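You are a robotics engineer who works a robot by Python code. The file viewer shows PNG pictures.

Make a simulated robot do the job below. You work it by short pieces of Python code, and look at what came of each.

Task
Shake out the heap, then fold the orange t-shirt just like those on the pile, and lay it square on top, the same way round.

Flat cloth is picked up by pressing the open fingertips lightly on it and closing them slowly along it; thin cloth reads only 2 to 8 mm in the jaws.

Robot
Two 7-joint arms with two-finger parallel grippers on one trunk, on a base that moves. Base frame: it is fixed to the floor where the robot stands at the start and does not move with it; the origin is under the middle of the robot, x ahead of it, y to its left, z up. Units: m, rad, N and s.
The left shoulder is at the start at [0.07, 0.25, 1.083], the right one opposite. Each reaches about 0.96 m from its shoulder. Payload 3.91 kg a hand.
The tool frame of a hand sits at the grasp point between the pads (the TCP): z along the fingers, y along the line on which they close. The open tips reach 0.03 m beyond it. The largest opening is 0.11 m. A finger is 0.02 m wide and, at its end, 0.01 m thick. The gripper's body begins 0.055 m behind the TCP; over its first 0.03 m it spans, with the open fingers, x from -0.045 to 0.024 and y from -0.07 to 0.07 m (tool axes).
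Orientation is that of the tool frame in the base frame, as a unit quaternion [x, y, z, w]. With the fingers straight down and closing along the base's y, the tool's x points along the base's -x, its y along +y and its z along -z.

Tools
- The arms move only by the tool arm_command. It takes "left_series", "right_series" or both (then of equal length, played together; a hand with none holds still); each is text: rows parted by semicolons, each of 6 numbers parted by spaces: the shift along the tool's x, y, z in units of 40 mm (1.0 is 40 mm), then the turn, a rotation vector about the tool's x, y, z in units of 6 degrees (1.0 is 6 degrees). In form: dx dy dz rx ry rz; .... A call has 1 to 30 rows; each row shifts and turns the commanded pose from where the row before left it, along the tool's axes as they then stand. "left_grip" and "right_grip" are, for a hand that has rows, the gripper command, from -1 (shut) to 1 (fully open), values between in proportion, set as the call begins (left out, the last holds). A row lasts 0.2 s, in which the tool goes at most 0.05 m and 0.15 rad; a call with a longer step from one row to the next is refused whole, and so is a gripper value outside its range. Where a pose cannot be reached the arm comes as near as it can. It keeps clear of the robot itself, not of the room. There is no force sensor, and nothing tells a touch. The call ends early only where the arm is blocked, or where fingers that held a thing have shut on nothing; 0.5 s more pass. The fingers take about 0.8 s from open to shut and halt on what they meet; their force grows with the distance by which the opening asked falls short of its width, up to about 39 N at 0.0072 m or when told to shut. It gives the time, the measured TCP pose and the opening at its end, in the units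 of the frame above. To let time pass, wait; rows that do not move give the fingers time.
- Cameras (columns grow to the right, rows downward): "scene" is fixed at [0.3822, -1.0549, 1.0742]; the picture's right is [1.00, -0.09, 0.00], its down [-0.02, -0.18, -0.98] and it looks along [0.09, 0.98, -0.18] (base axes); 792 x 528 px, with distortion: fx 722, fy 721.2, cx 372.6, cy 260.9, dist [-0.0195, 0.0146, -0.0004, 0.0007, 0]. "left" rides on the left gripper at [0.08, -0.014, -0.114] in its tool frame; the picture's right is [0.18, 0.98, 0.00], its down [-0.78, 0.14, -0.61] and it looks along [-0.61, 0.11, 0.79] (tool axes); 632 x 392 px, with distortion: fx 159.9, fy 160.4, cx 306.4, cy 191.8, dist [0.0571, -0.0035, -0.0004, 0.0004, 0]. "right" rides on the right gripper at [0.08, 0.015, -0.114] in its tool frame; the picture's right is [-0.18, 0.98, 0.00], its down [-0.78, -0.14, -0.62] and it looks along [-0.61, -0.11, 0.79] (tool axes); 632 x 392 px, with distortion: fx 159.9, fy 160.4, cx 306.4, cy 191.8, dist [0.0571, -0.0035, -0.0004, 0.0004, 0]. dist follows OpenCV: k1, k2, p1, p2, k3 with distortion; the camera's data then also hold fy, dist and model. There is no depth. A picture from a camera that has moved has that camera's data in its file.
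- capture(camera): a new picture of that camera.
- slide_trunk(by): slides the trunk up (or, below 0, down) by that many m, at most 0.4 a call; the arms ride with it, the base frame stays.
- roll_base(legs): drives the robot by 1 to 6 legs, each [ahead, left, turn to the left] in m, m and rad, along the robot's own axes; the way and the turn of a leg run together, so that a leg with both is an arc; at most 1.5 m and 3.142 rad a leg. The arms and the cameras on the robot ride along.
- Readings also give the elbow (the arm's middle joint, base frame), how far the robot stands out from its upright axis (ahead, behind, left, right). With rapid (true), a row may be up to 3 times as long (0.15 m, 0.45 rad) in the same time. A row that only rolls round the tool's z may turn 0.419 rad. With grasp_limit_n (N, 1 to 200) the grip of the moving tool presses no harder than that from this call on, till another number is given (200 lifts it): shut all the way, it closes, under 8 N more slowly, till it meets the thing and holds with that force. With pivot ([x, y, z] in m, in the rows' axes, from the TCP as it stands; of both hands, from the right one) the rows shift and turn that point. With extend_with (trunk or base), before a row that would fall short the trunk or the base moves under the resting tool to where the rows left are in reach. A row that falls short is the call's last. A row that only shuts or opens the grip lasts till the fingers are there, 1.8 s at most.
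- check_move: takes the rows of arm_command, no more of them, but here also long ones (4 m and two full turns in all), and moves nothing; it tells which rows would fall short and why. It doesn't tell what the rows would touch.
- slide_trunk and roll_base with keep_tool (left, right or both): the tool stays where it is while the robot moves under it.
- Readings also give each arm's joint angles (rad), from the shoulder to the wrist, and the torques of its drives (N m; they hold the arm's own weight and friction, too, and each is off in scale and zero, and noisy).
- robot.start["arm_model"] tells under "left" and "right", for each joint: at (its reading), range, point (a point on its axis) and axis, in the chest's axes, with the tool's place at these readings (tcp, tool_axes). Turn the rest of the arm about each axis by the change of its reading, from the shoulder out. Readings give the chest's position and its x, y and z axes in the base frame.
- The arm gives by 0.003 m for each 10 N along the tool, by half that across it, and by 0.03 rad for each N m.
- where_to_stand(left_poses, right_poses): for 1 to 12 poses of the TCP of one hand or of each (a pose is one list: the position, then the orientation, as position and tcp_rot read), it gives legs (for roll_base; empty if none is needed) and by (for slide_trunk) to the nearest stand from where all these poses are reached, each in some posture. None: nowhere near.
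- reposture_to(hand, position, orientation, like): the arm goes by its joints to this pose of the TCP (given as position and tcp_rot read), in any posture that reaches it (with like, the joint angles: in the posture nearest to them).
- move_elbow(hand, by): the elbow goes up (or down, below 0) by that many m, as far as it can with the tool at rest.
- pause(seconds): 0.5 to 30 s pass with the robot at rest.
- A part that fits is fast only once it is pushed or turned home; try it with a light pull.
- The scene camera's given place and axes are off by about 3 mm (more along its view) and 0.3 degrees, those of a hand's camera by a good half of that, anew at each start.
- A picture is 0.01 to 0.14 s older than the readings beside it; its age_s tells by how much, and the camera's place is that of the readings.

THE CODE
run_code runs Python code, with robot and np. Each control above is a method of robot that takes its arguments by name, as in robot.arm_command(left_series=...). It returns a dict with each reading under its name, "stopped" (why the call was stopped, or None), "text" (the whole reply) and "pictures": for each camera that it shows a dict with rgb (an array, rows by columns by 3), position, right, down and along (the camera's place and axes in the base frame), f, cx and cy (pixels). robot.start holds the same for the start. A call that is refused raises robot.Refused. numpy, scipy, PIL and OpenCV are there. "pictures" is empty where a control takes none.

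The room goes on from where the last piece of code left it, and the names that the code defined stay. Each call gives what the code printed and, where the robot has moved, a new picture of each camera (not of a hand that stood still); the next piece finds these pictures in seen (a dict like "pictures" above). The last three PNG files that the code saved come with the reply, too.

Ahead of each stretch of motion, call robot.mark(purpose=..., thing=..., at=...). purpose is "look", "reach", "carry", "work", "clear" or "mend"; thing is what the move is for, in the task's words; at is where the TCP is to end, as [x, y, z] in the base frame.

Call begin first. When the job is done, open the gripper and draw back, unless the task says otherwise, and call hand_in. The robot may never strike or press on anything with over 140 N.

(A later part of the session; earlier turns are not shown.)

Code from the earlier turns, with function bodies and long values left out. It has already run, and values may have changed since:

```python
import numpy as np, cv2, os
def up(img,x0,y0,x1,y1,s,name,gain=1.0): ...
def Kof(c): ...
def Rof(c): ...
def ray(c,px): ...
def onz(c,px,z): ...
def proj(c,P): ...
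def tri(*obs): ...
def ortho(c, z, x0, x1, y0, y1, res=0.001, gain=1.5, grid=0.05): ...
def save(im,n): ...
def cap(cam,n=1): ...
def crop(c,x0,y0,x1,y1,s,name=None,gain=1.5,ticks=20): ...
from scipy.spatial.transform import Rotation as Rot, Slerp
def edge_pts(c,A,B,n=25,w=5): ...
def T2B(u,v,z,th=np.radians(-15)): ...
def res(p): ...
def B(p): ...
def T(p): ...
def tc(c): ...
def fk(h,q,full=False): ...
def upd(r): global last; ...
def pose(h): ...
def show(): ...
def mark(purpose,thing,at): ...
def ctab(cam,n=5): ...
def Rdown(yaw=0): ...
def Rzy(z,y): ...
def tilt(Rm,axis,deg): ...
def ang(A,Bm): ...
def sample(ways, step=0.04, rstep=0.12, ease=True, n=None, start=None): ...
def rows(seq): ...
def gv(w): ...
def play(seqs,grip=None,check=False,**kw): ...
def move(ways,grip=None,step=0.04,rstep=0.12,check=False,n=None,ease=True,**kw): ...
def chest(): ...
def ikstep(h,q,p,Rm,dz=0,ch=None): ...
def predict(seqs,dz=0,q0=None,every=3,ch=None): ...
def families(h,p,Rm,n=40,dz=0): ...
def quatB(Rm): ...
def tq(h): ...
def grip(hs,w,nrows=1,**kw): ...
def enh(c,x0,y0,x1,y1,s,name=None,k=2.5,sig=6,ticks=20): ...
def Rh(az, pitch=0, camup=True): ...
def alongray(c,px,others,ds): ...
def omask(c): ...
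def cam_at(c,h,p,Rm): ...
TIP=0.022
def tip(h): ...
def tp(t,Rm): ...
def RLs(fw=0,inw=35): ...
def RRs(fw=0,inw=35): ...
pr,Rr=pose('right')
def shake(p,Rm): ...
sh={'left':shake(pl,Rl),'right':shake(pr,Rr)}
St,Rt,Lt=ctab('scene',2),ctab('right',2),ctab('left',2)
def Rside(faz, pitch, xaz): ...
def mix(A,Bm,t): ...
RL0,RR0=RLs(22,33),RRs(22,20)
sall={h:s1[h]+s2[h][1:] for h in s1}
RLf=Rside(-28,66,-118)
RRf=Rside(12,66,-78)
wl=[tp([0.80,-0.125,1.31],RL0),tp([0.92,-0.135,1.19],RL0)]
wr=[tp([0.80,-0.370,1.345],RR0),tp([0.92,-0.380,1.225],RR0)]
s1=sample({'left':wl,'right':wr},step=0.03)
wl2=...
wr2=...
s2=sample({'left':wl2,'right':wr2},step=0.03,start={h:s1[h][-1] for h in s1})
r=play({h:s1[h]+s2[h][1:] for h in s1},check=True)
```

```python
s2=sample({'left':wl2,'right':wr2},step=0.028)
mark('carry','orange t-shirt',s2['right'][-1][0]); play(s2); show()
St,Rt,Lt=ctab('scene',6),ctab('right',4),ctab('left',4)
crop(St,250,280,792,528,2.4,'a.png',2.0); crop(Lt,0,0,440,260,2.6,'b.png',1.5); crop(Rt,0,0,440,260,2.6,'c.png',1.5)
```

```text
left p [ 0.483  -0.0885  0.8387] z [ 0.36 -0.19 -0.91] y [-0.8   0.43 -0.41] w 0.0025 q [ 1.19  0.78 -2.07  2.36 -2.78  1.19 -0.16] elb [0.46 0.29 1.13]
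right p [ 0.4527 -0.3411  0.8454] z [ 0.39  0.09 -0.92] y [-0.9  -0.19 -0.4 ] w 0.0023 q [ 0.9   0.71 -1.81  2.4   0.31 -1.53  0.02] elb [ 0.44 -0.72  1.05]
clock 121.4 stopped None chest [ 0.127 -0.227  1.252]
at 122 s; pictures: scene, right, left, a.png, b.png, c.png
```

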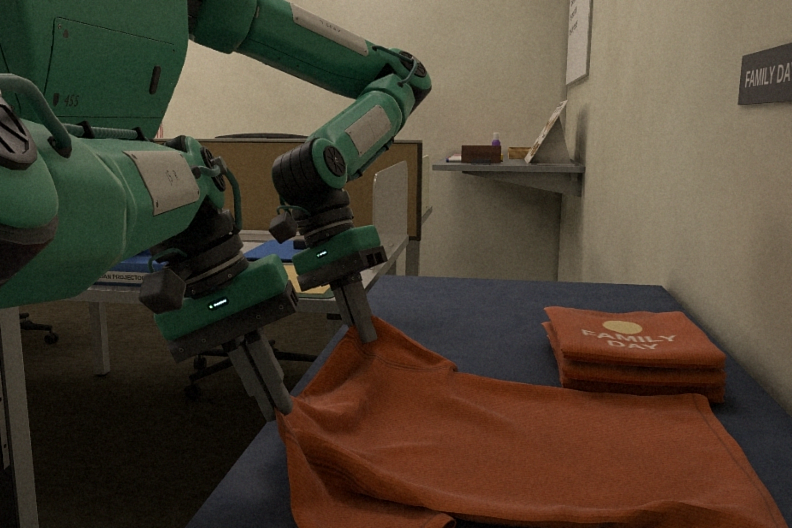

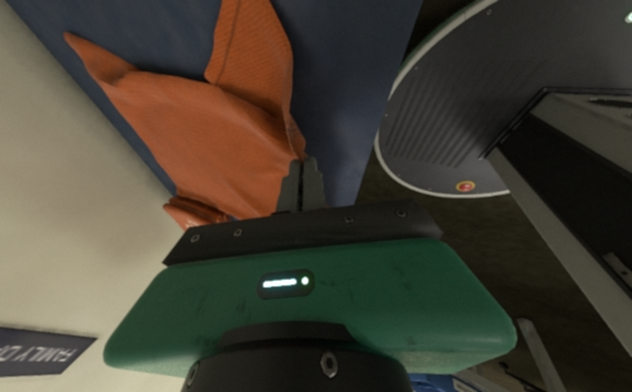

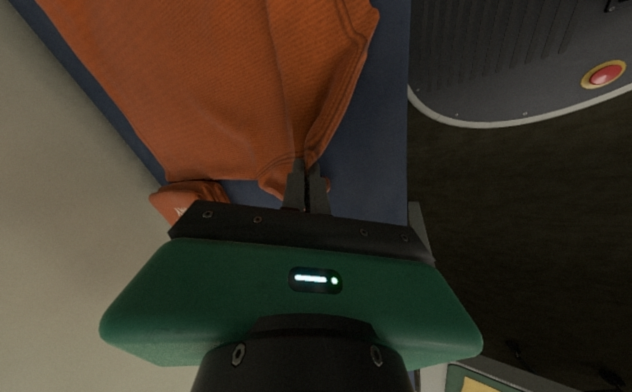

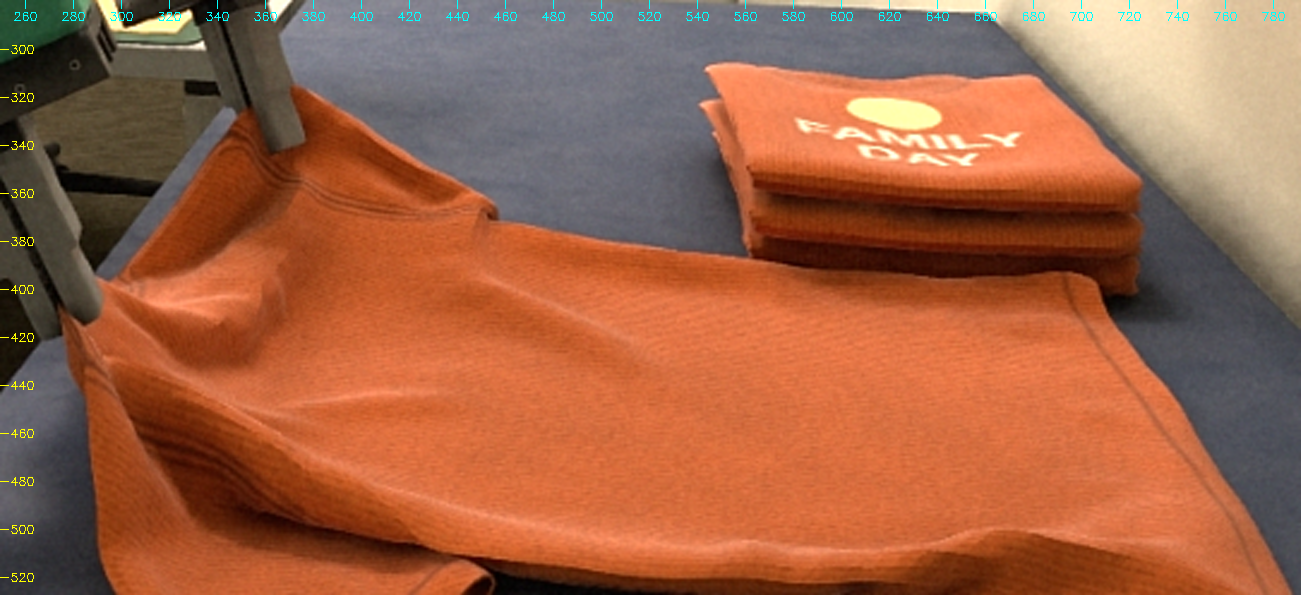

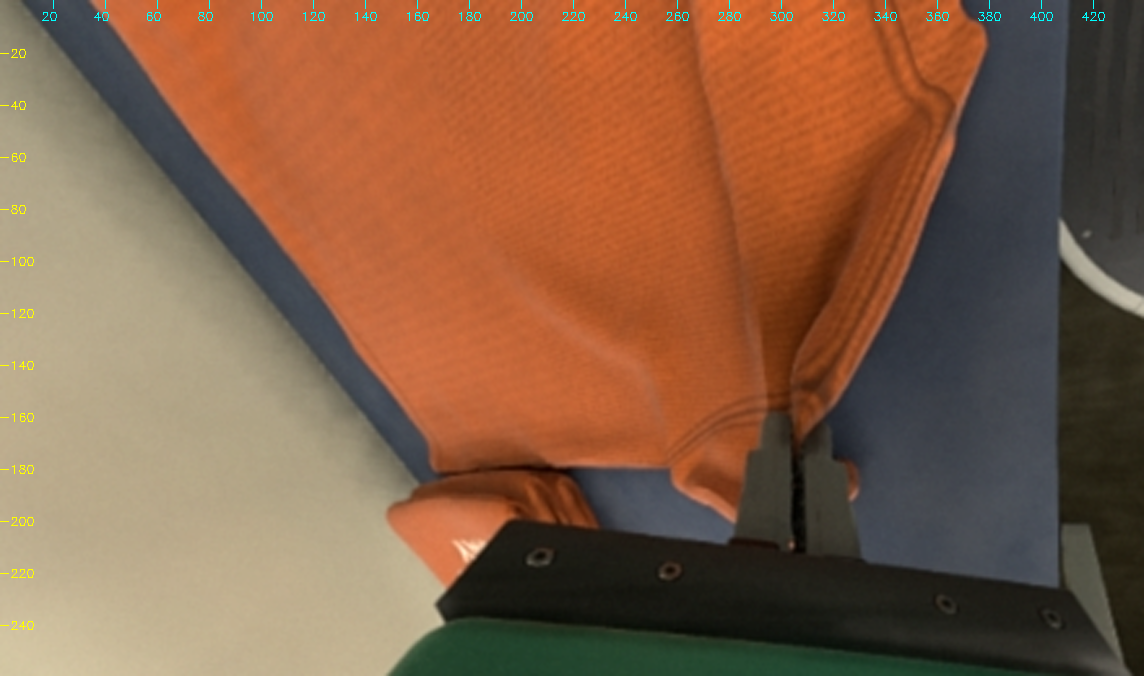

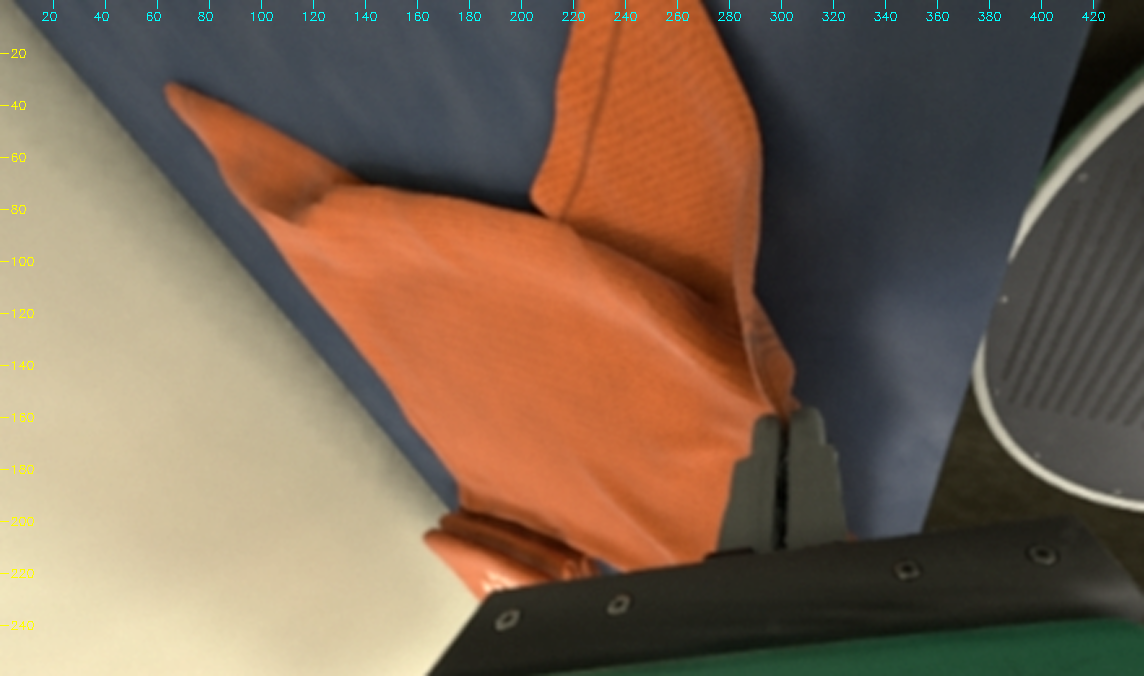

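```python
def top3(z=0.765,box=(0.38,0.98,-0.58,0.16),res=0.0007,cams=None):
    for n,c in zip(('a.png','b.png','c.png'),cams or (St,Lt,Rt)): save(ortho(c,z,*box,res,gain=1.7),n)
top3()
```

```text
at 122 s; pictures: a.png, b.png, c.png
```

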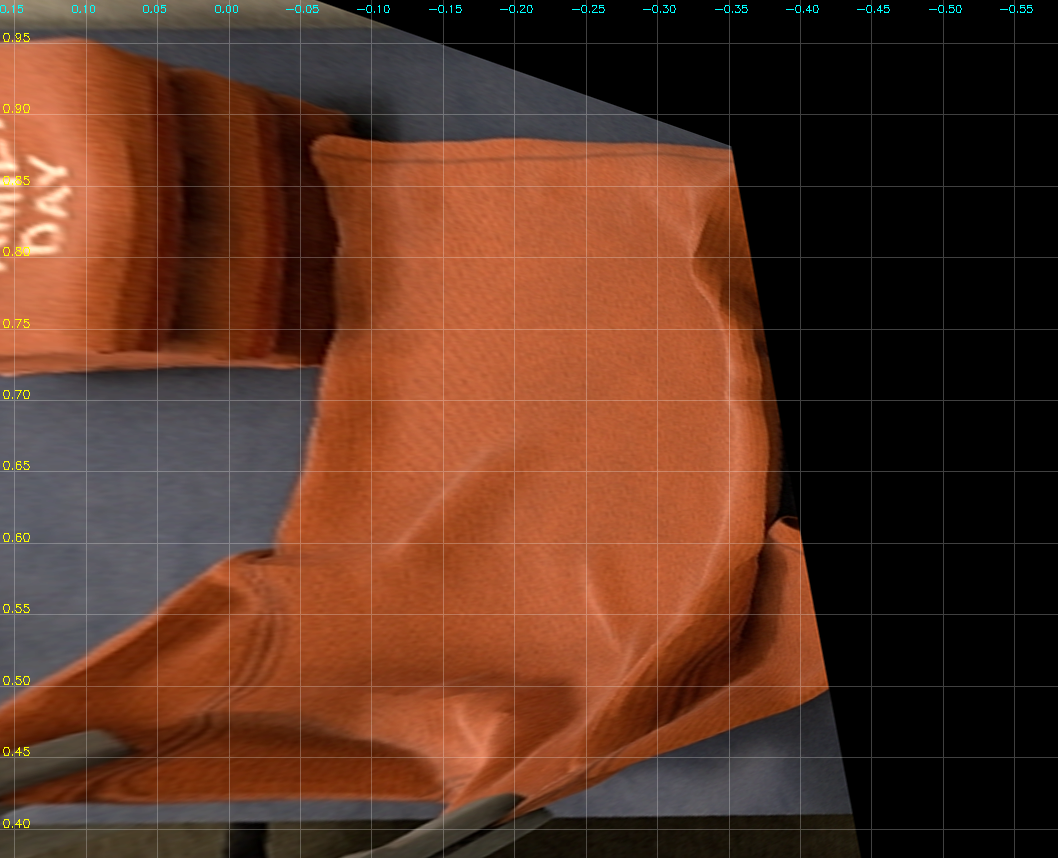

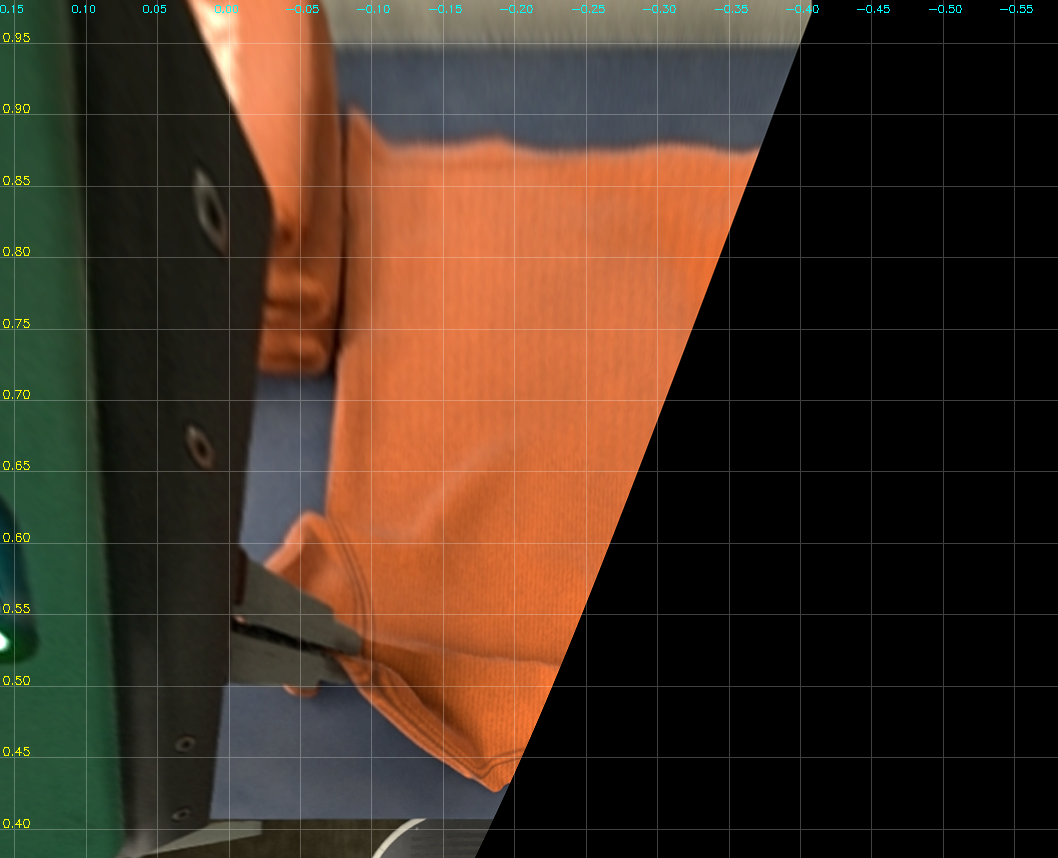

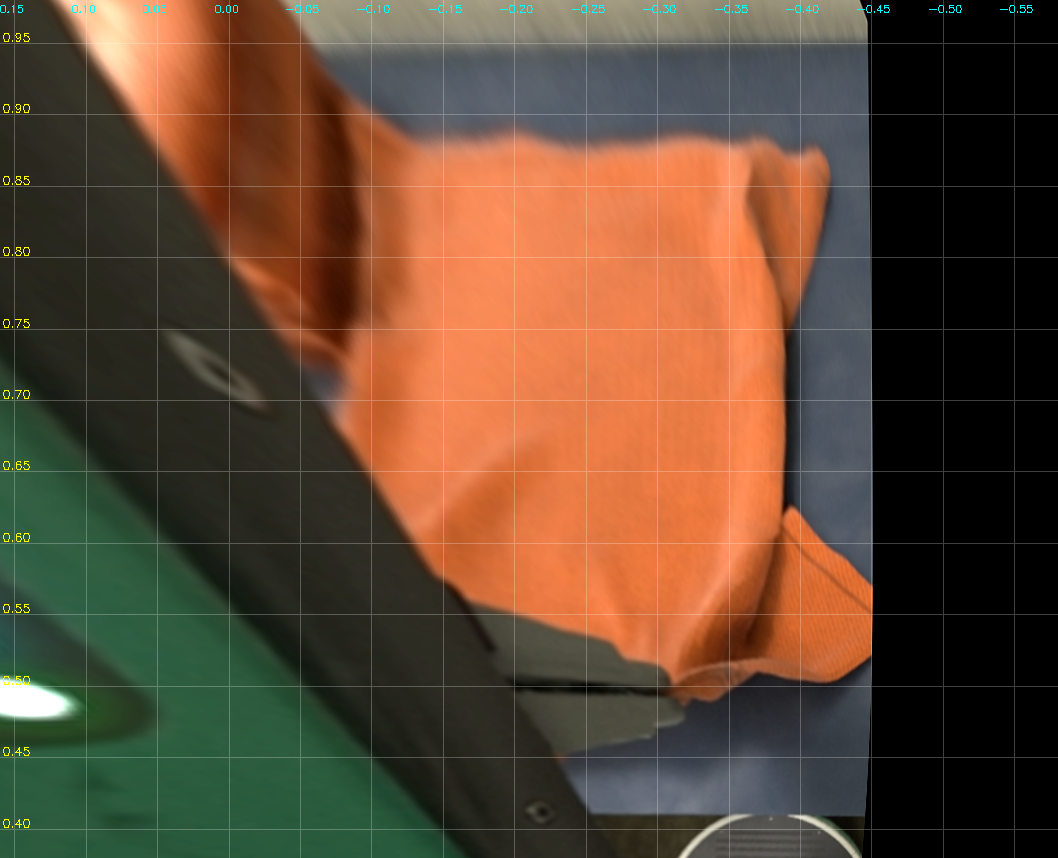

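```python
w={'left':[tp([0.479,-0.094,0.782],RLf)],'right':[tp([0.450,-0.342,0.782],RRf)]}
r=move(w,check=True)
mark('carry','orange t-shirt',w['right'][0][0]); move(w,step=0.015); show()
mark('clear','orange t-shirt',[0.45,-0.345,0.87])
grip(['left','right'],0.022)
pl,Rl=pose('left'); pr,Rr=pose('right')
w={'left':[(pl+[-0.012,0.006,0.06],Rl),([0.50,-0.15,0.95],Rdown(75)),([0.52,-0.19,0.99],Rdown(70))],
   'right':[(pr+[-0.006,-0.003,0.06],Rr),([0.55,-0.39,0.96],Rdown(50)),([0.70,-0.40,0.99],Rdown(0))]}
s=sample(w); r=play(s,check=True); predict(s,every=6);
```

```text
2 rows; every row is in reach
left p [ 0.4713 -0.0901  0.8023] z [ 0.36 -0.19 -0.91] y [-0.81  0.43 -0.41] w 0.0025 q [ 1.03  0.79 -2.01  2.3  -2.86  1.18 -0.19] elb [0.44 0.29 1.09]
right p [ 0.4417 -0.3439  0.8015] z [ 0.4   0.08 -0.91] y [-0.89 -0.19 -0.41] w 0.0023 q [ 0.84  0.7  -1.88  2.32  0.19 -1.47  0.05] elb [ 0.43 -0.72  1.03]
clock 123.0 stopped None chest [ 0.127 -0.227  1.252]
grip [('left', 0.0214), ('right', 0.0223)] None 123.6
19 rows; every row is in reach
left 0 [ 0.47 -0.09  0.8 ] [ 0.96  0.8  -1.91  2.29 -2.84  1.19 -0.27] 
left 6 [ 0.47 -0.11  0.91] [ 1.16  0.74 -1.74  2.43 -2.33  1.46 -0.21] 
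left 12 [ 0.5  -0.16  0.96] [ 1.26  0.53 -1.59  2.23 -1.89  1.6  -0.15] 
left 18 [ 0.52 -0.19  0.99] [ 1.31  0.45 -1.54  2.17 -1.81  1.63 -0.21] 
left 19 [ 0.52 -0.19  0.99] [ 1.32  0.44 -1.54  2.16 -1.8   1.63 -0.21] 
right 0 [ 0.44 -0.34  0.8 ] [ 0.83  0.71 -1.88  2.32  0.19 -1.45  0.04] 
right 6 [ 0.47 -0.37  0.92] [ 0.96  0.76 -1.53  2.47  0.75 -1.69  0.28] 
right 12 [ 0.57 -0.39  0.97] [ 1.04  0.78 -1.25  2.17  1.23 -1.72  0.57] 
right 18 [ 0.69 -0.4   0.99] [ 1.1   0.66 -1.15  1.82  1.24 -1.76  0.99] 
right 19 [ 0.7  -0.4   0.99] [ 1.11  0.65 -1.15  1.78  1.24 -1.76  1.02]
at 124 s; pictures: scene, right, left
```

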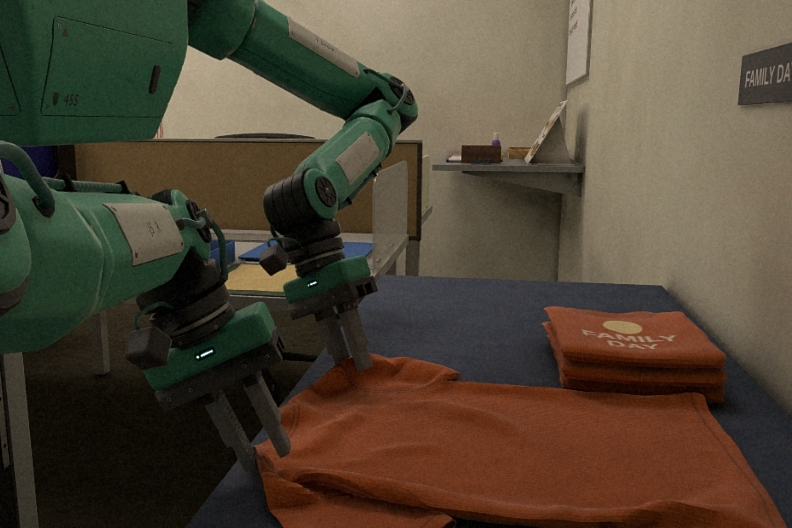

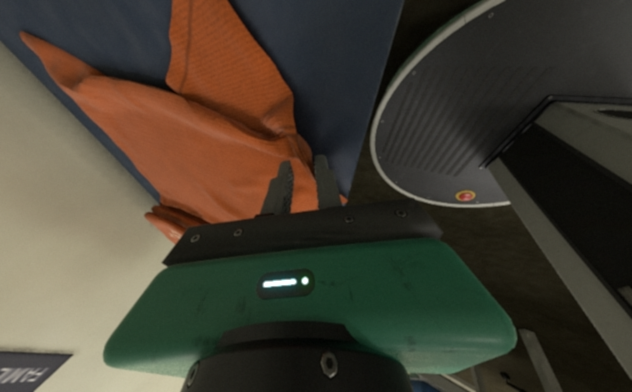

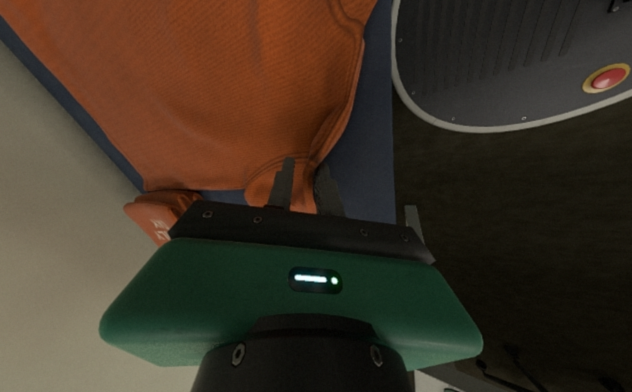

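```python
w={'left':[(pl+[-0.012,0.006,0.06],Rl),([0.49,-0.16,0.95],Rdown(40)),([0.51,-0.27,1.0],Rdown(10))],
   'right':[(pr+[-0.006,-0.003,0.06],Rr),([0.56,-0.40,0.96],Rdown(50)),([0.76,-0.40,0.99],Rdown(0))]}
s=sample(w); r=play(s,check=True)
if 'every row' in r['text']:
    mark('reach','right side of the orange t-shirt',[0.76,-0.40,0.99]); play(s); show()
    St,Rt,Lt=ctab('scene',6),ctab('right',5),ctab('left',5); top3(0.763)
```

```text
19 rows; every row is in reach
left p [ 0.51   -0.2691  1.0004] z [ 0. -0. -1.] y [-0.18  0.98 -0.  ] w 0.0214 q [ 1.54  0.22 -1.71  2.06 -1.67  1.45 -1.11] elb [0.59 0.09 1.24]
right p [ 0.7594 -0.4004  0.9906] z [ 0.   -0.01 -1.  ] y [-0.    1.   -0.01] w 0.0223 q [ 1.16  0.56 -1.14  1.58  1.21 -1.76  0.91] elb [ 0.52 -0.68  1.12]
clock 128.7 stopped None chest [ 0.129 -0.228  1.252]
at 129 s; pictures: scene, right, left, a.png, b.png, c.png
```

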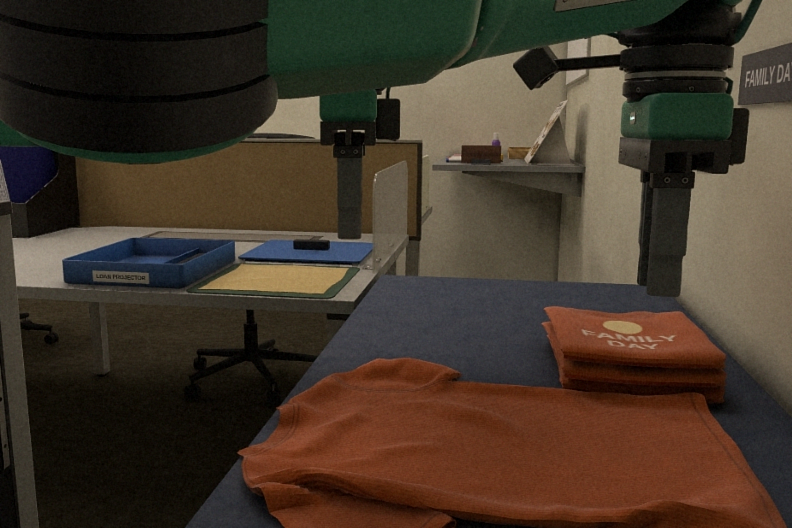

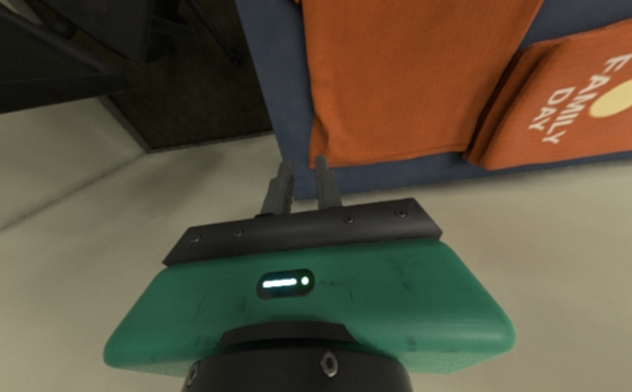

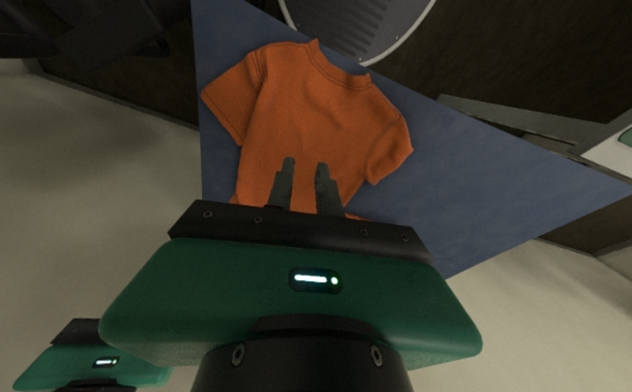

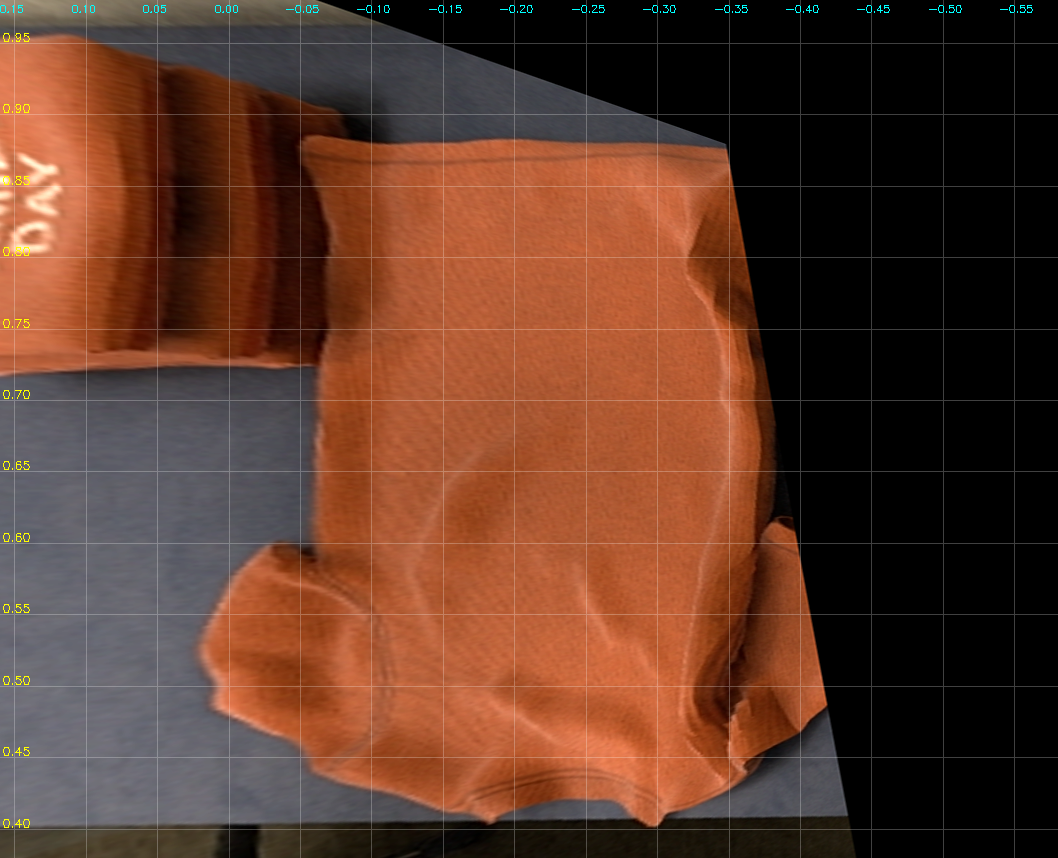

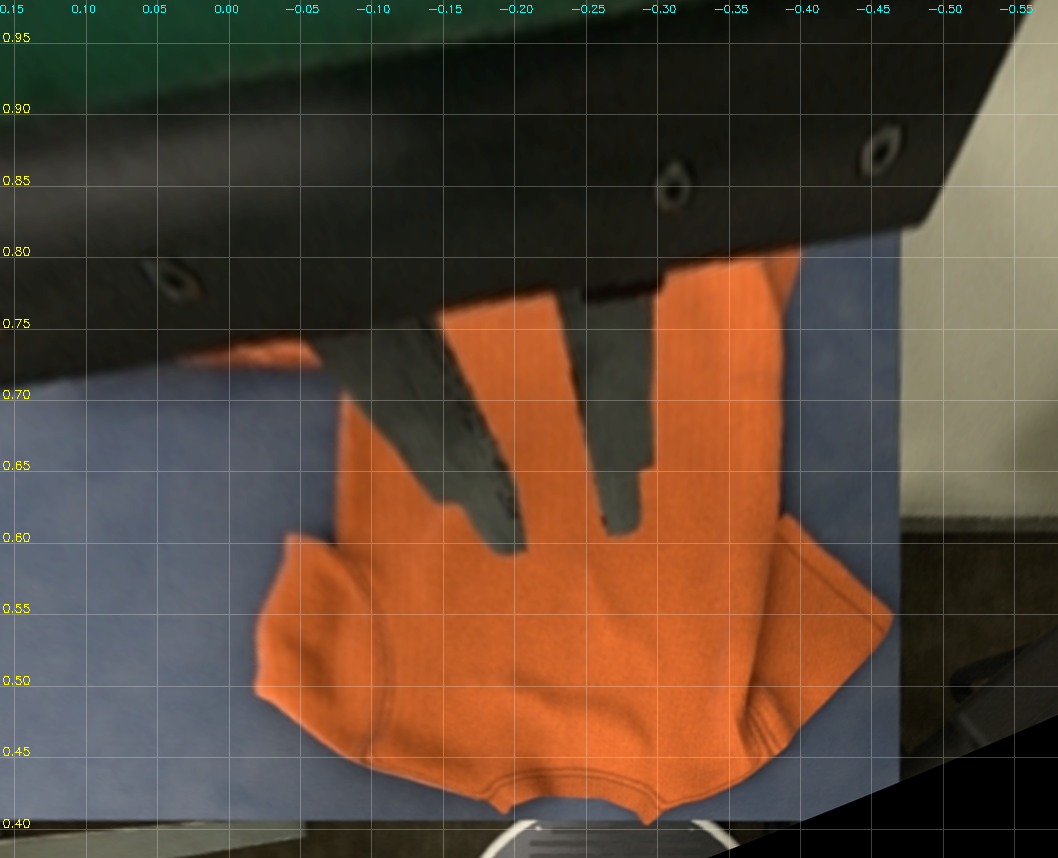

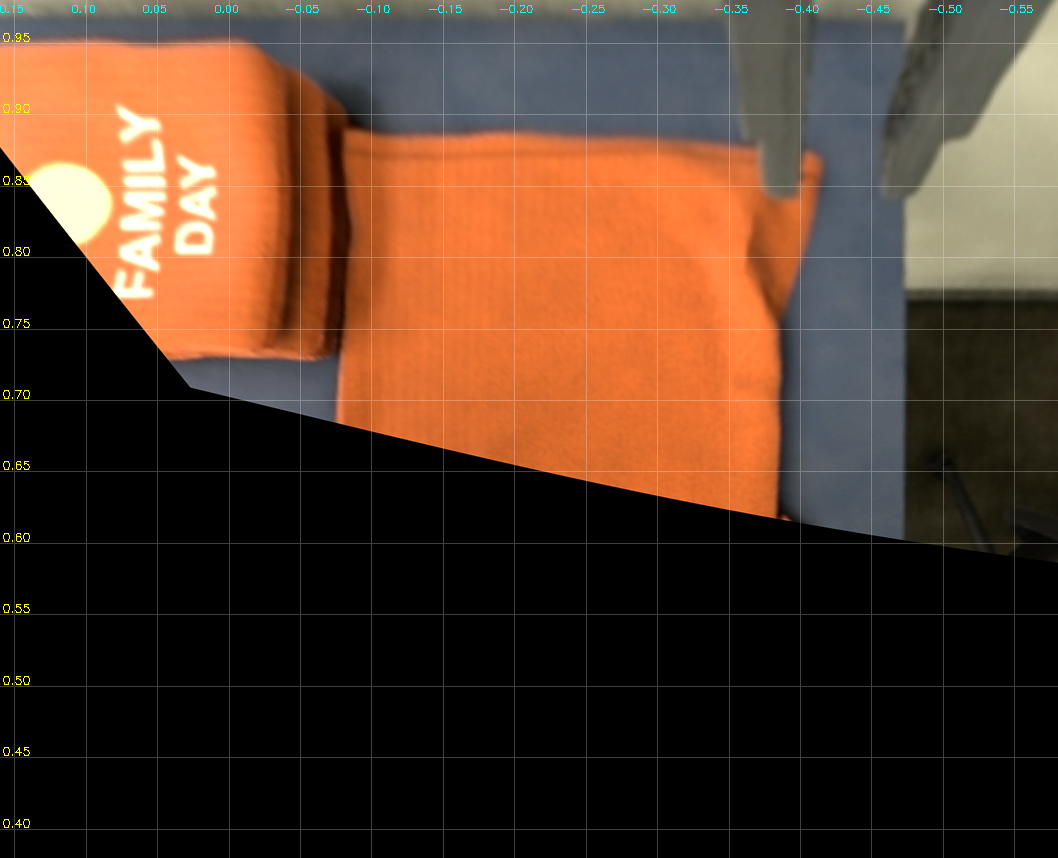

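```python
def ydir(yaw): return Rdown(yaw)[:,1]
cuff=np.array([0.579,-0.434,0]); hem=np.array([0.857,-0.412,0])
gl=cuff+ydir(47)*0.014; gr=hem+ydir(-8)*0.014
ZP=0.7865
w={'left':[([gl[0]-0.01,gl[1]+0.02,0.88],Rdown(42)),([gl[0],gl[1],0.82],Rdown(47)),([gl[0],gl[1],ZP+0.004],Rdown(47))],
   'right':[([gr[0]-0.02,gr[1],0.88],Rdown(-6)),([gr[0],gr[1],0.82],Rdown(-8)),([gr[0],gr[1],ZP+0.004],Rdown(-8))]}
s=sample(w,step=0.03); r=play(s,check=True)
print(tq('left'),tq('right'))
if 'every row' in r['text']:
    mark('reach','right side of the orange t-shirt',w['right'][-1][0]); play(s,grip={'left':0.04,'right':0.04}); show(); print(tq('left'),tq('right'))
    Rt,Lt=ctab('right',4),ctab('left',4)
    crop(Lt,220,80,400,220,5,'a.png',1.6); crop(Rt,220,80,400,220,5,'b.png',1.6)
```

```text
11 rows; every row is in reach
[29.9 -0.5 12.4  0.8 -0.2 -0.2  0.2] [23.4  1.9  9.3  3.8  0.1 -0.1 -0.3]
left p [ 0.5685 -0.4248  0.7906] z [-0.  0. -1.] y [-0.73  0.69  0.  ] w 0.0405 q [ 1.19 -0.2  -1.88  1.28 -1.88  1.25 -0.74] elb [ 0.55 -0.07  1.1 ]
right p [ 0.8599 -0.3988  0.7907] z [-0.  0. -1.] y [0.14 0.99 0.  ] w 0.0403 q [ 1.05  0.28 -1.23  0.85  1.08 -1.37  0.68] elb [ 0.54 -0.57  1.07]
clock 131.4 stopped None chest [ 0.129 -0.229  1.253]
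[31.4 -5.5 11.9  1.2 -0.2 -0.4  0. ] [25.9  0.7  6.6  4.1 -0.1 -0.1 -0.2]
at 131 s; pictures: scene, right, left, a.png, b.png
```

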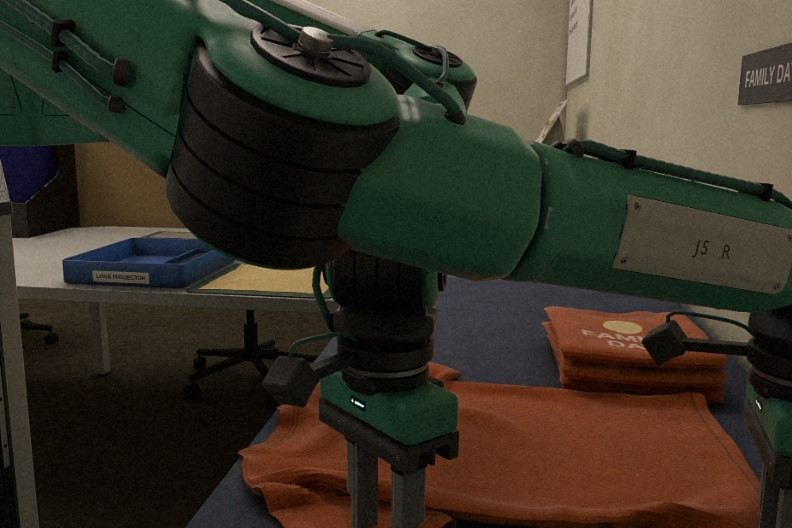

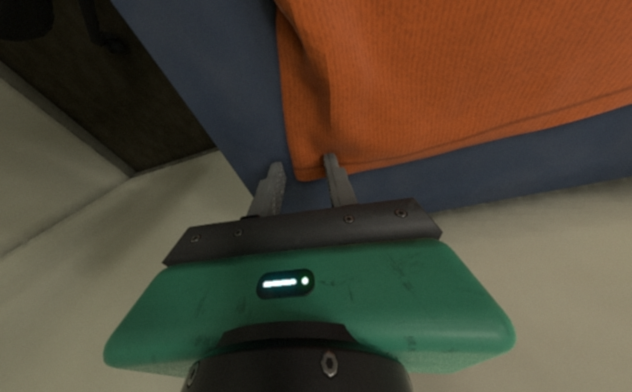

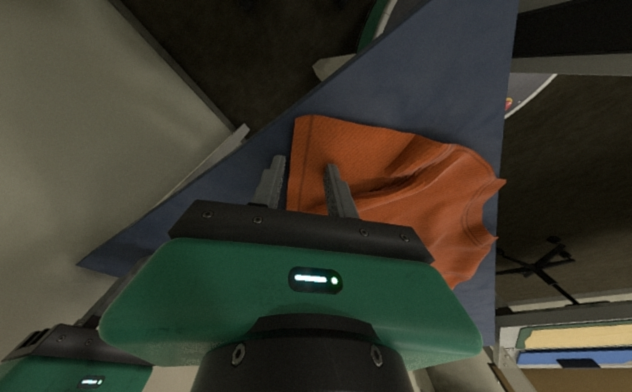

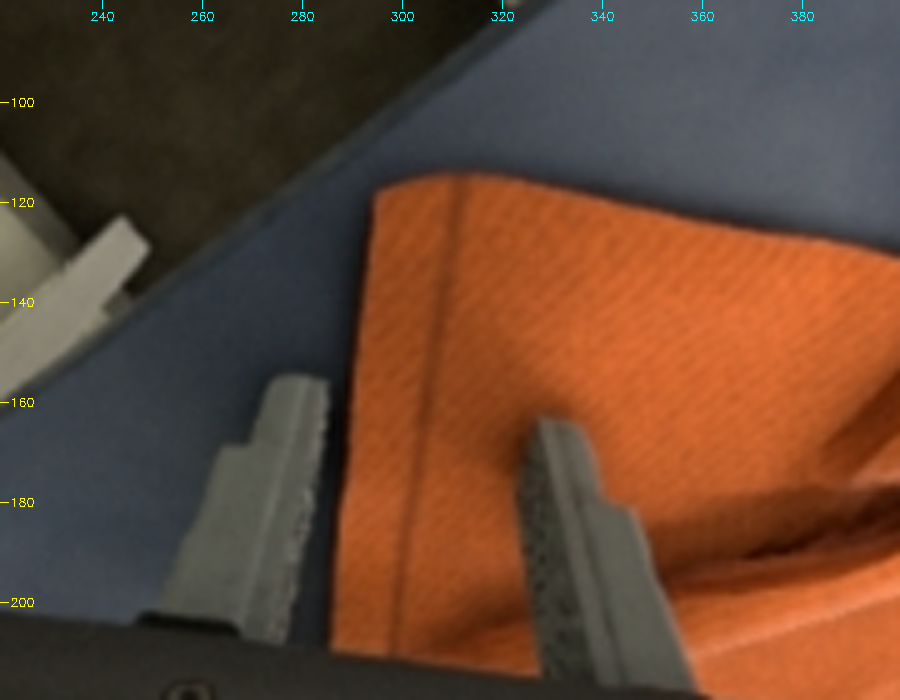

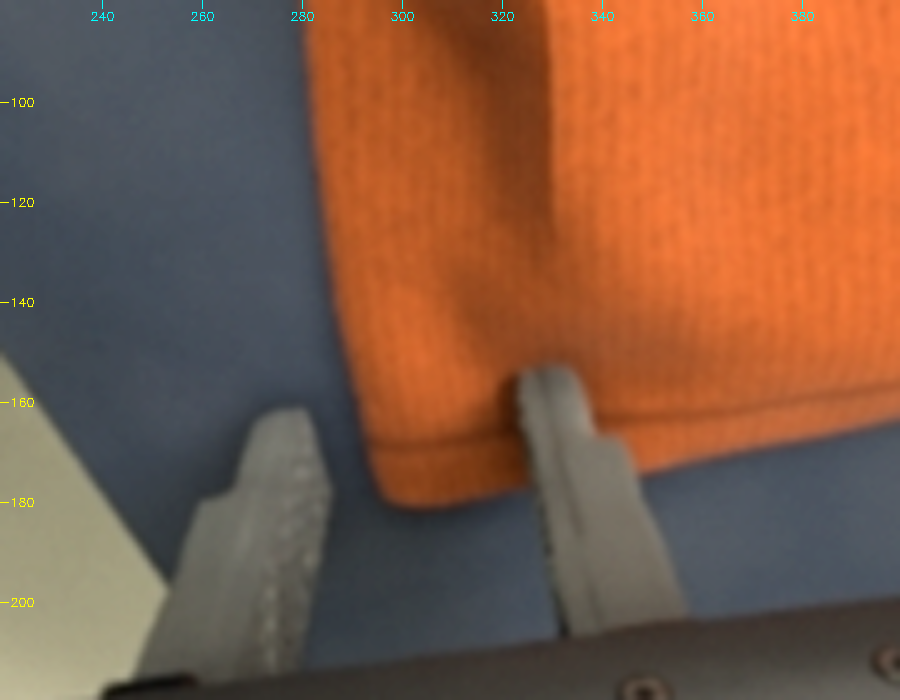

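```python
w={'left':[([gl[0],gl[1],ZP],Rdown(47))],'right':[([gr[0],gr[1]+0.003,ZP],Rdown(-8))]}
move(w); show(); print(tq('left'),tq('right'))
grip(['left','right'],0,grasp_limit_n=7); print(tq('left'),tq('right')); show()
Rt,Lt=ctab('right',4),ctab('left',4)
crop(Lt,220,80,400,220,5,'a.png',1.6); crop(Rt,220,80,400,220,5,'b.png',1.6)
```

```text
left p [ 0.5689 -0.4239  0.7859] z [-0. -0. -1.] y [-0.73  0.68 -0.  ] w 0.0405 q [ 1.18 -0.2  -1.89  1.28 -1.88  1.24 -0.73] elb [ 0.55 -0.07  1.1 ]
right p [ 0.8594 -0.3946  0.7868] z [ 0. -0. -1.] y [ 0.14  0.99 -0.  ] w 0.0403 q [ 1.05  0.27 -1.24  0.84  1.07 -1.37  0.68] elb [ 0.54 -0.56  1.06]
clock 131.9 stopped None chest [ 0.129 -0.228  1.253]
[30.7 -8.3 11.7  1.  -0.2 -0.1  0.1] [26.8 -0.1  6.1  4.   0.1  0.  -0.2]
grip [('left', 0.0034), ('right', 0.0)] None 135.2
[30.5 -7.8 11.6  0.8 -0.1 -0.1  0. ] [25.5  0.1  6.2  4.9 -0.  -0.1 -0.2]
left p [ 0.569  -0.4242  0.7863] z [ 0. -0. -1.] y [-0.73  0.68 -0.  ] w 0.0034 q [ 1.19 -0.2  -1.89  1.28 -1.89  1.25 -0.73] elb [ 0.55 -0.07  1.1 ]
right p [ 0.8594 -0.3944  0.7868] z [ 0. -0. -1.] y [ 0.14  0.99 -0.  ] w 0.0 q [ 1.05  0.27 -1.23  0.84  1.07 -1.37  0.68] elb [ 0.54 -0.56  1.06]
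clock 135.2 stopped None chest [ 0.129 -0.229  1.253]
at 135 s; pictures: scene, right, left, a.png, b.png
```

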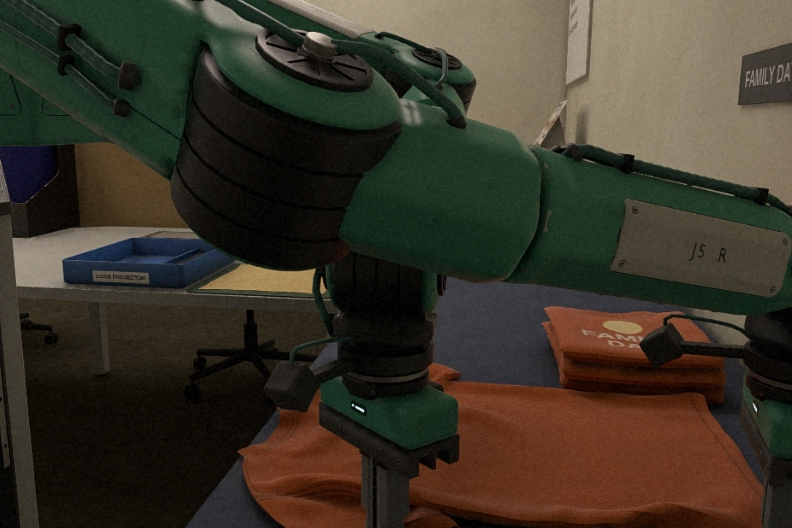

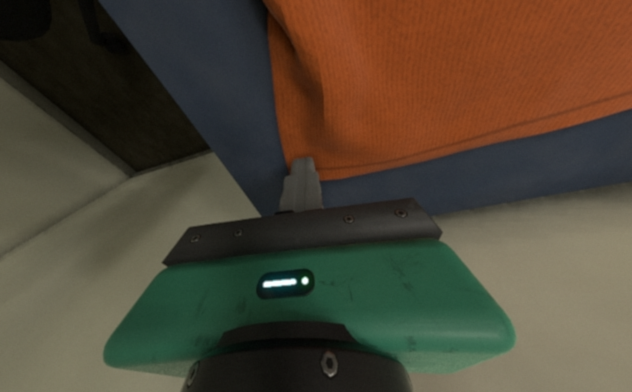

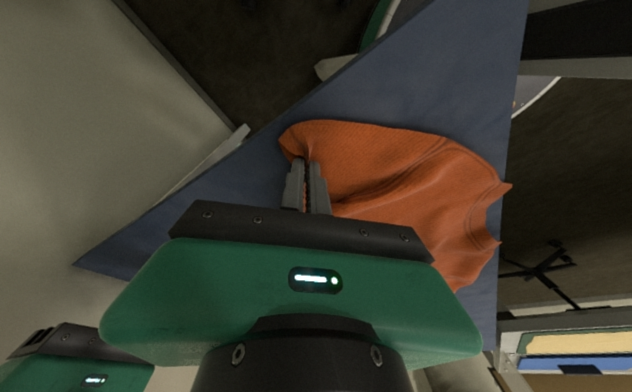

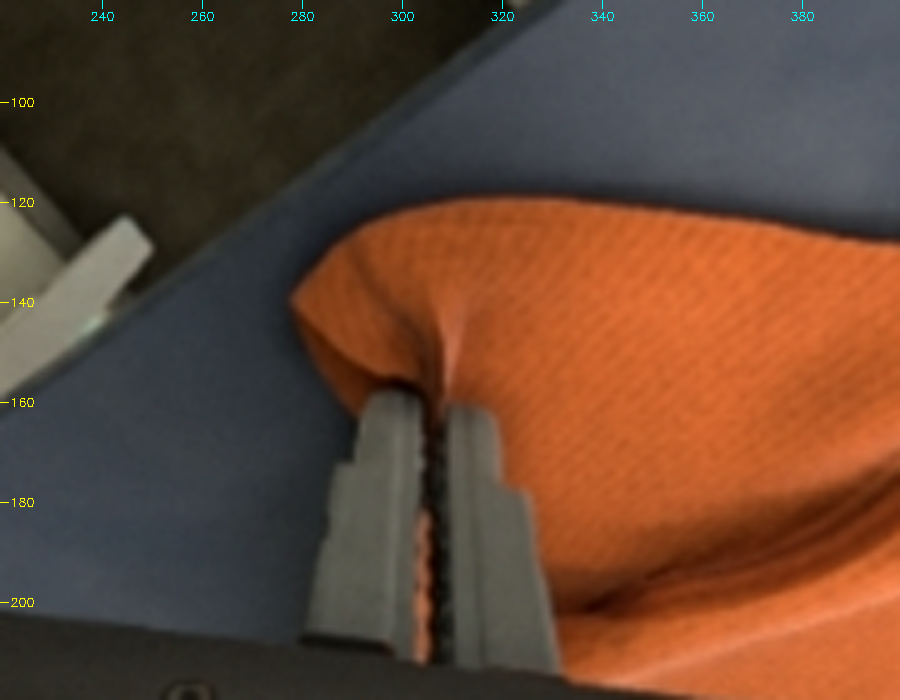

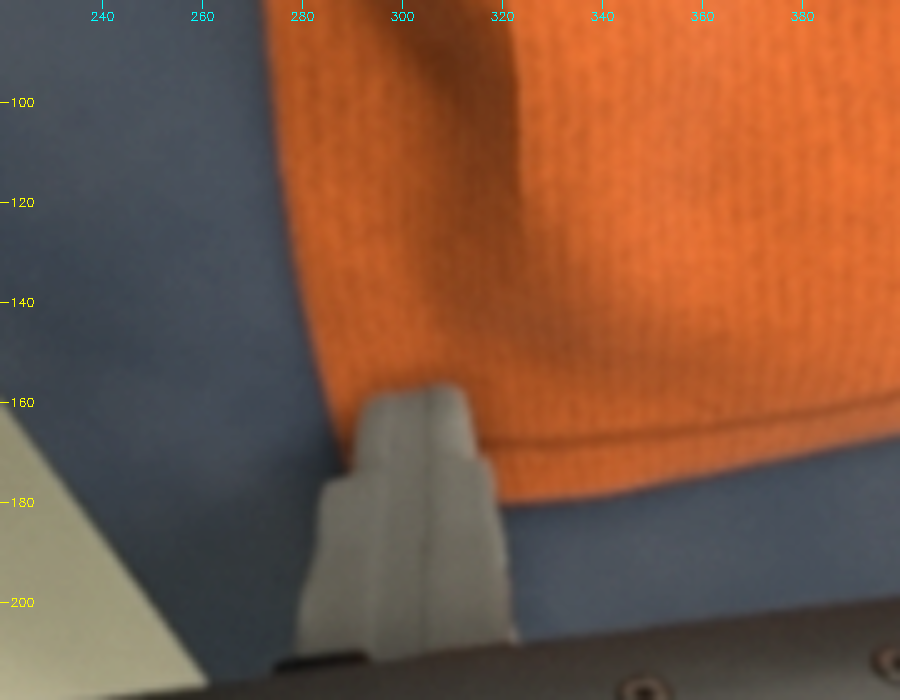

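```python
mark('mend','hem corner of the orange t-shirt',[gr[0],gr[1]-0.002,0.782])
move({'right':[([gr[0],gr[1]-0.003,0.796],Rdown(-8))]},grip={'right':0.044},grasp_limit_n=200); grip(['right'],0.044)
print(tq('right'))
move({'right':[([gr[0],gr[1]-0.003,0.782],Rdown(-8))]},n=3); print(pose('right')[0],tq('right'))
Rt=ctab('right',4); crop(Rt,220,80,400,220,5,'b.png',1.6)
```

```text
grip [('right', 0.0436)] None 136.3
[26.3 -0.1  6.8  4.7 -0.  -0.2 -0.2]
[ 0.858787   -0.40100088  0.7846    ] [23.1 -0.   5.4  4.   0.1 -0.1 -0.2]
at 137 s; pictures: scene, right, b.png
```

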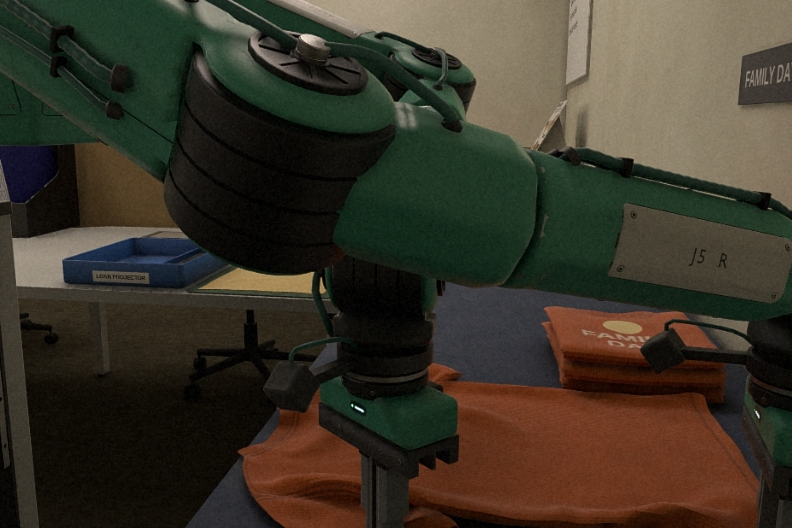

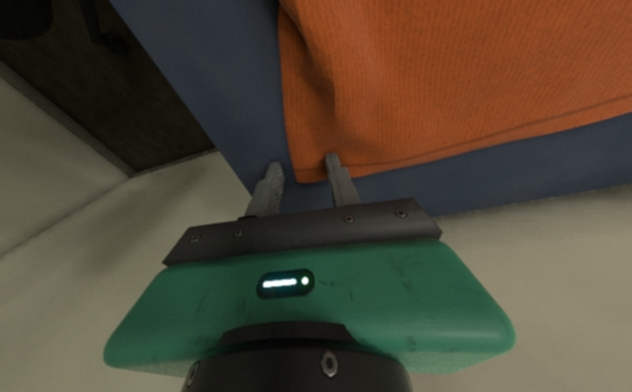

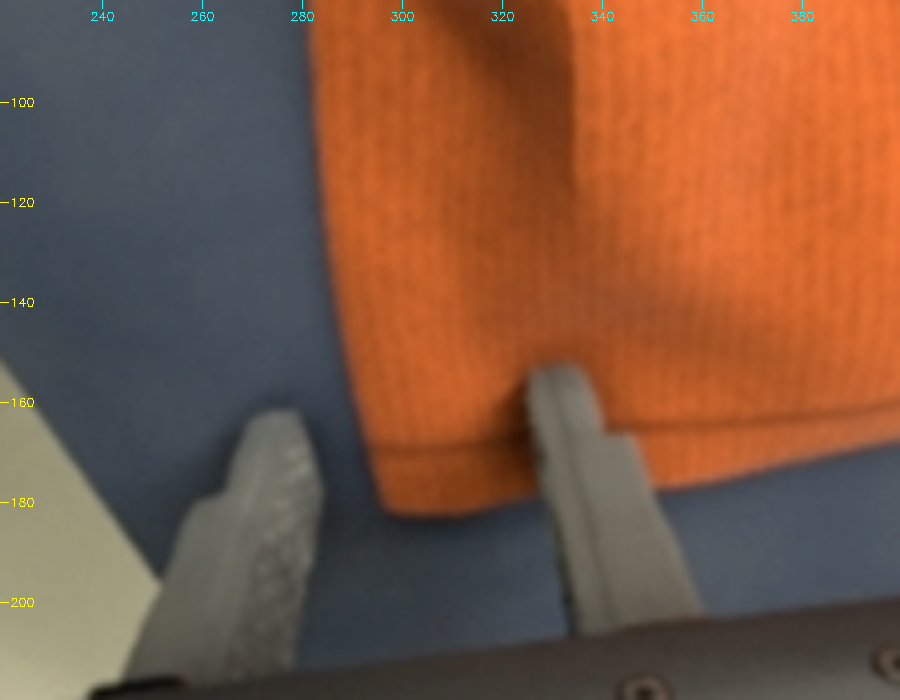

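```python
grip(['right'],0,grasp_limit_n=7); print(pose('right')[0],tq('right'))
Rt=ctab('right',4); crop(Rt,220,80,400,220,5,'b.png',1.6)
```

```text
grip [('right', 0.0038)] None 140.0
[ 0.8589701  -0.40053562  0.7848    ] [23.6  0.6  5.9  3.2 -0.1  0.1 -0.2]
at 140 s; pictures: scene, right, b.png
```

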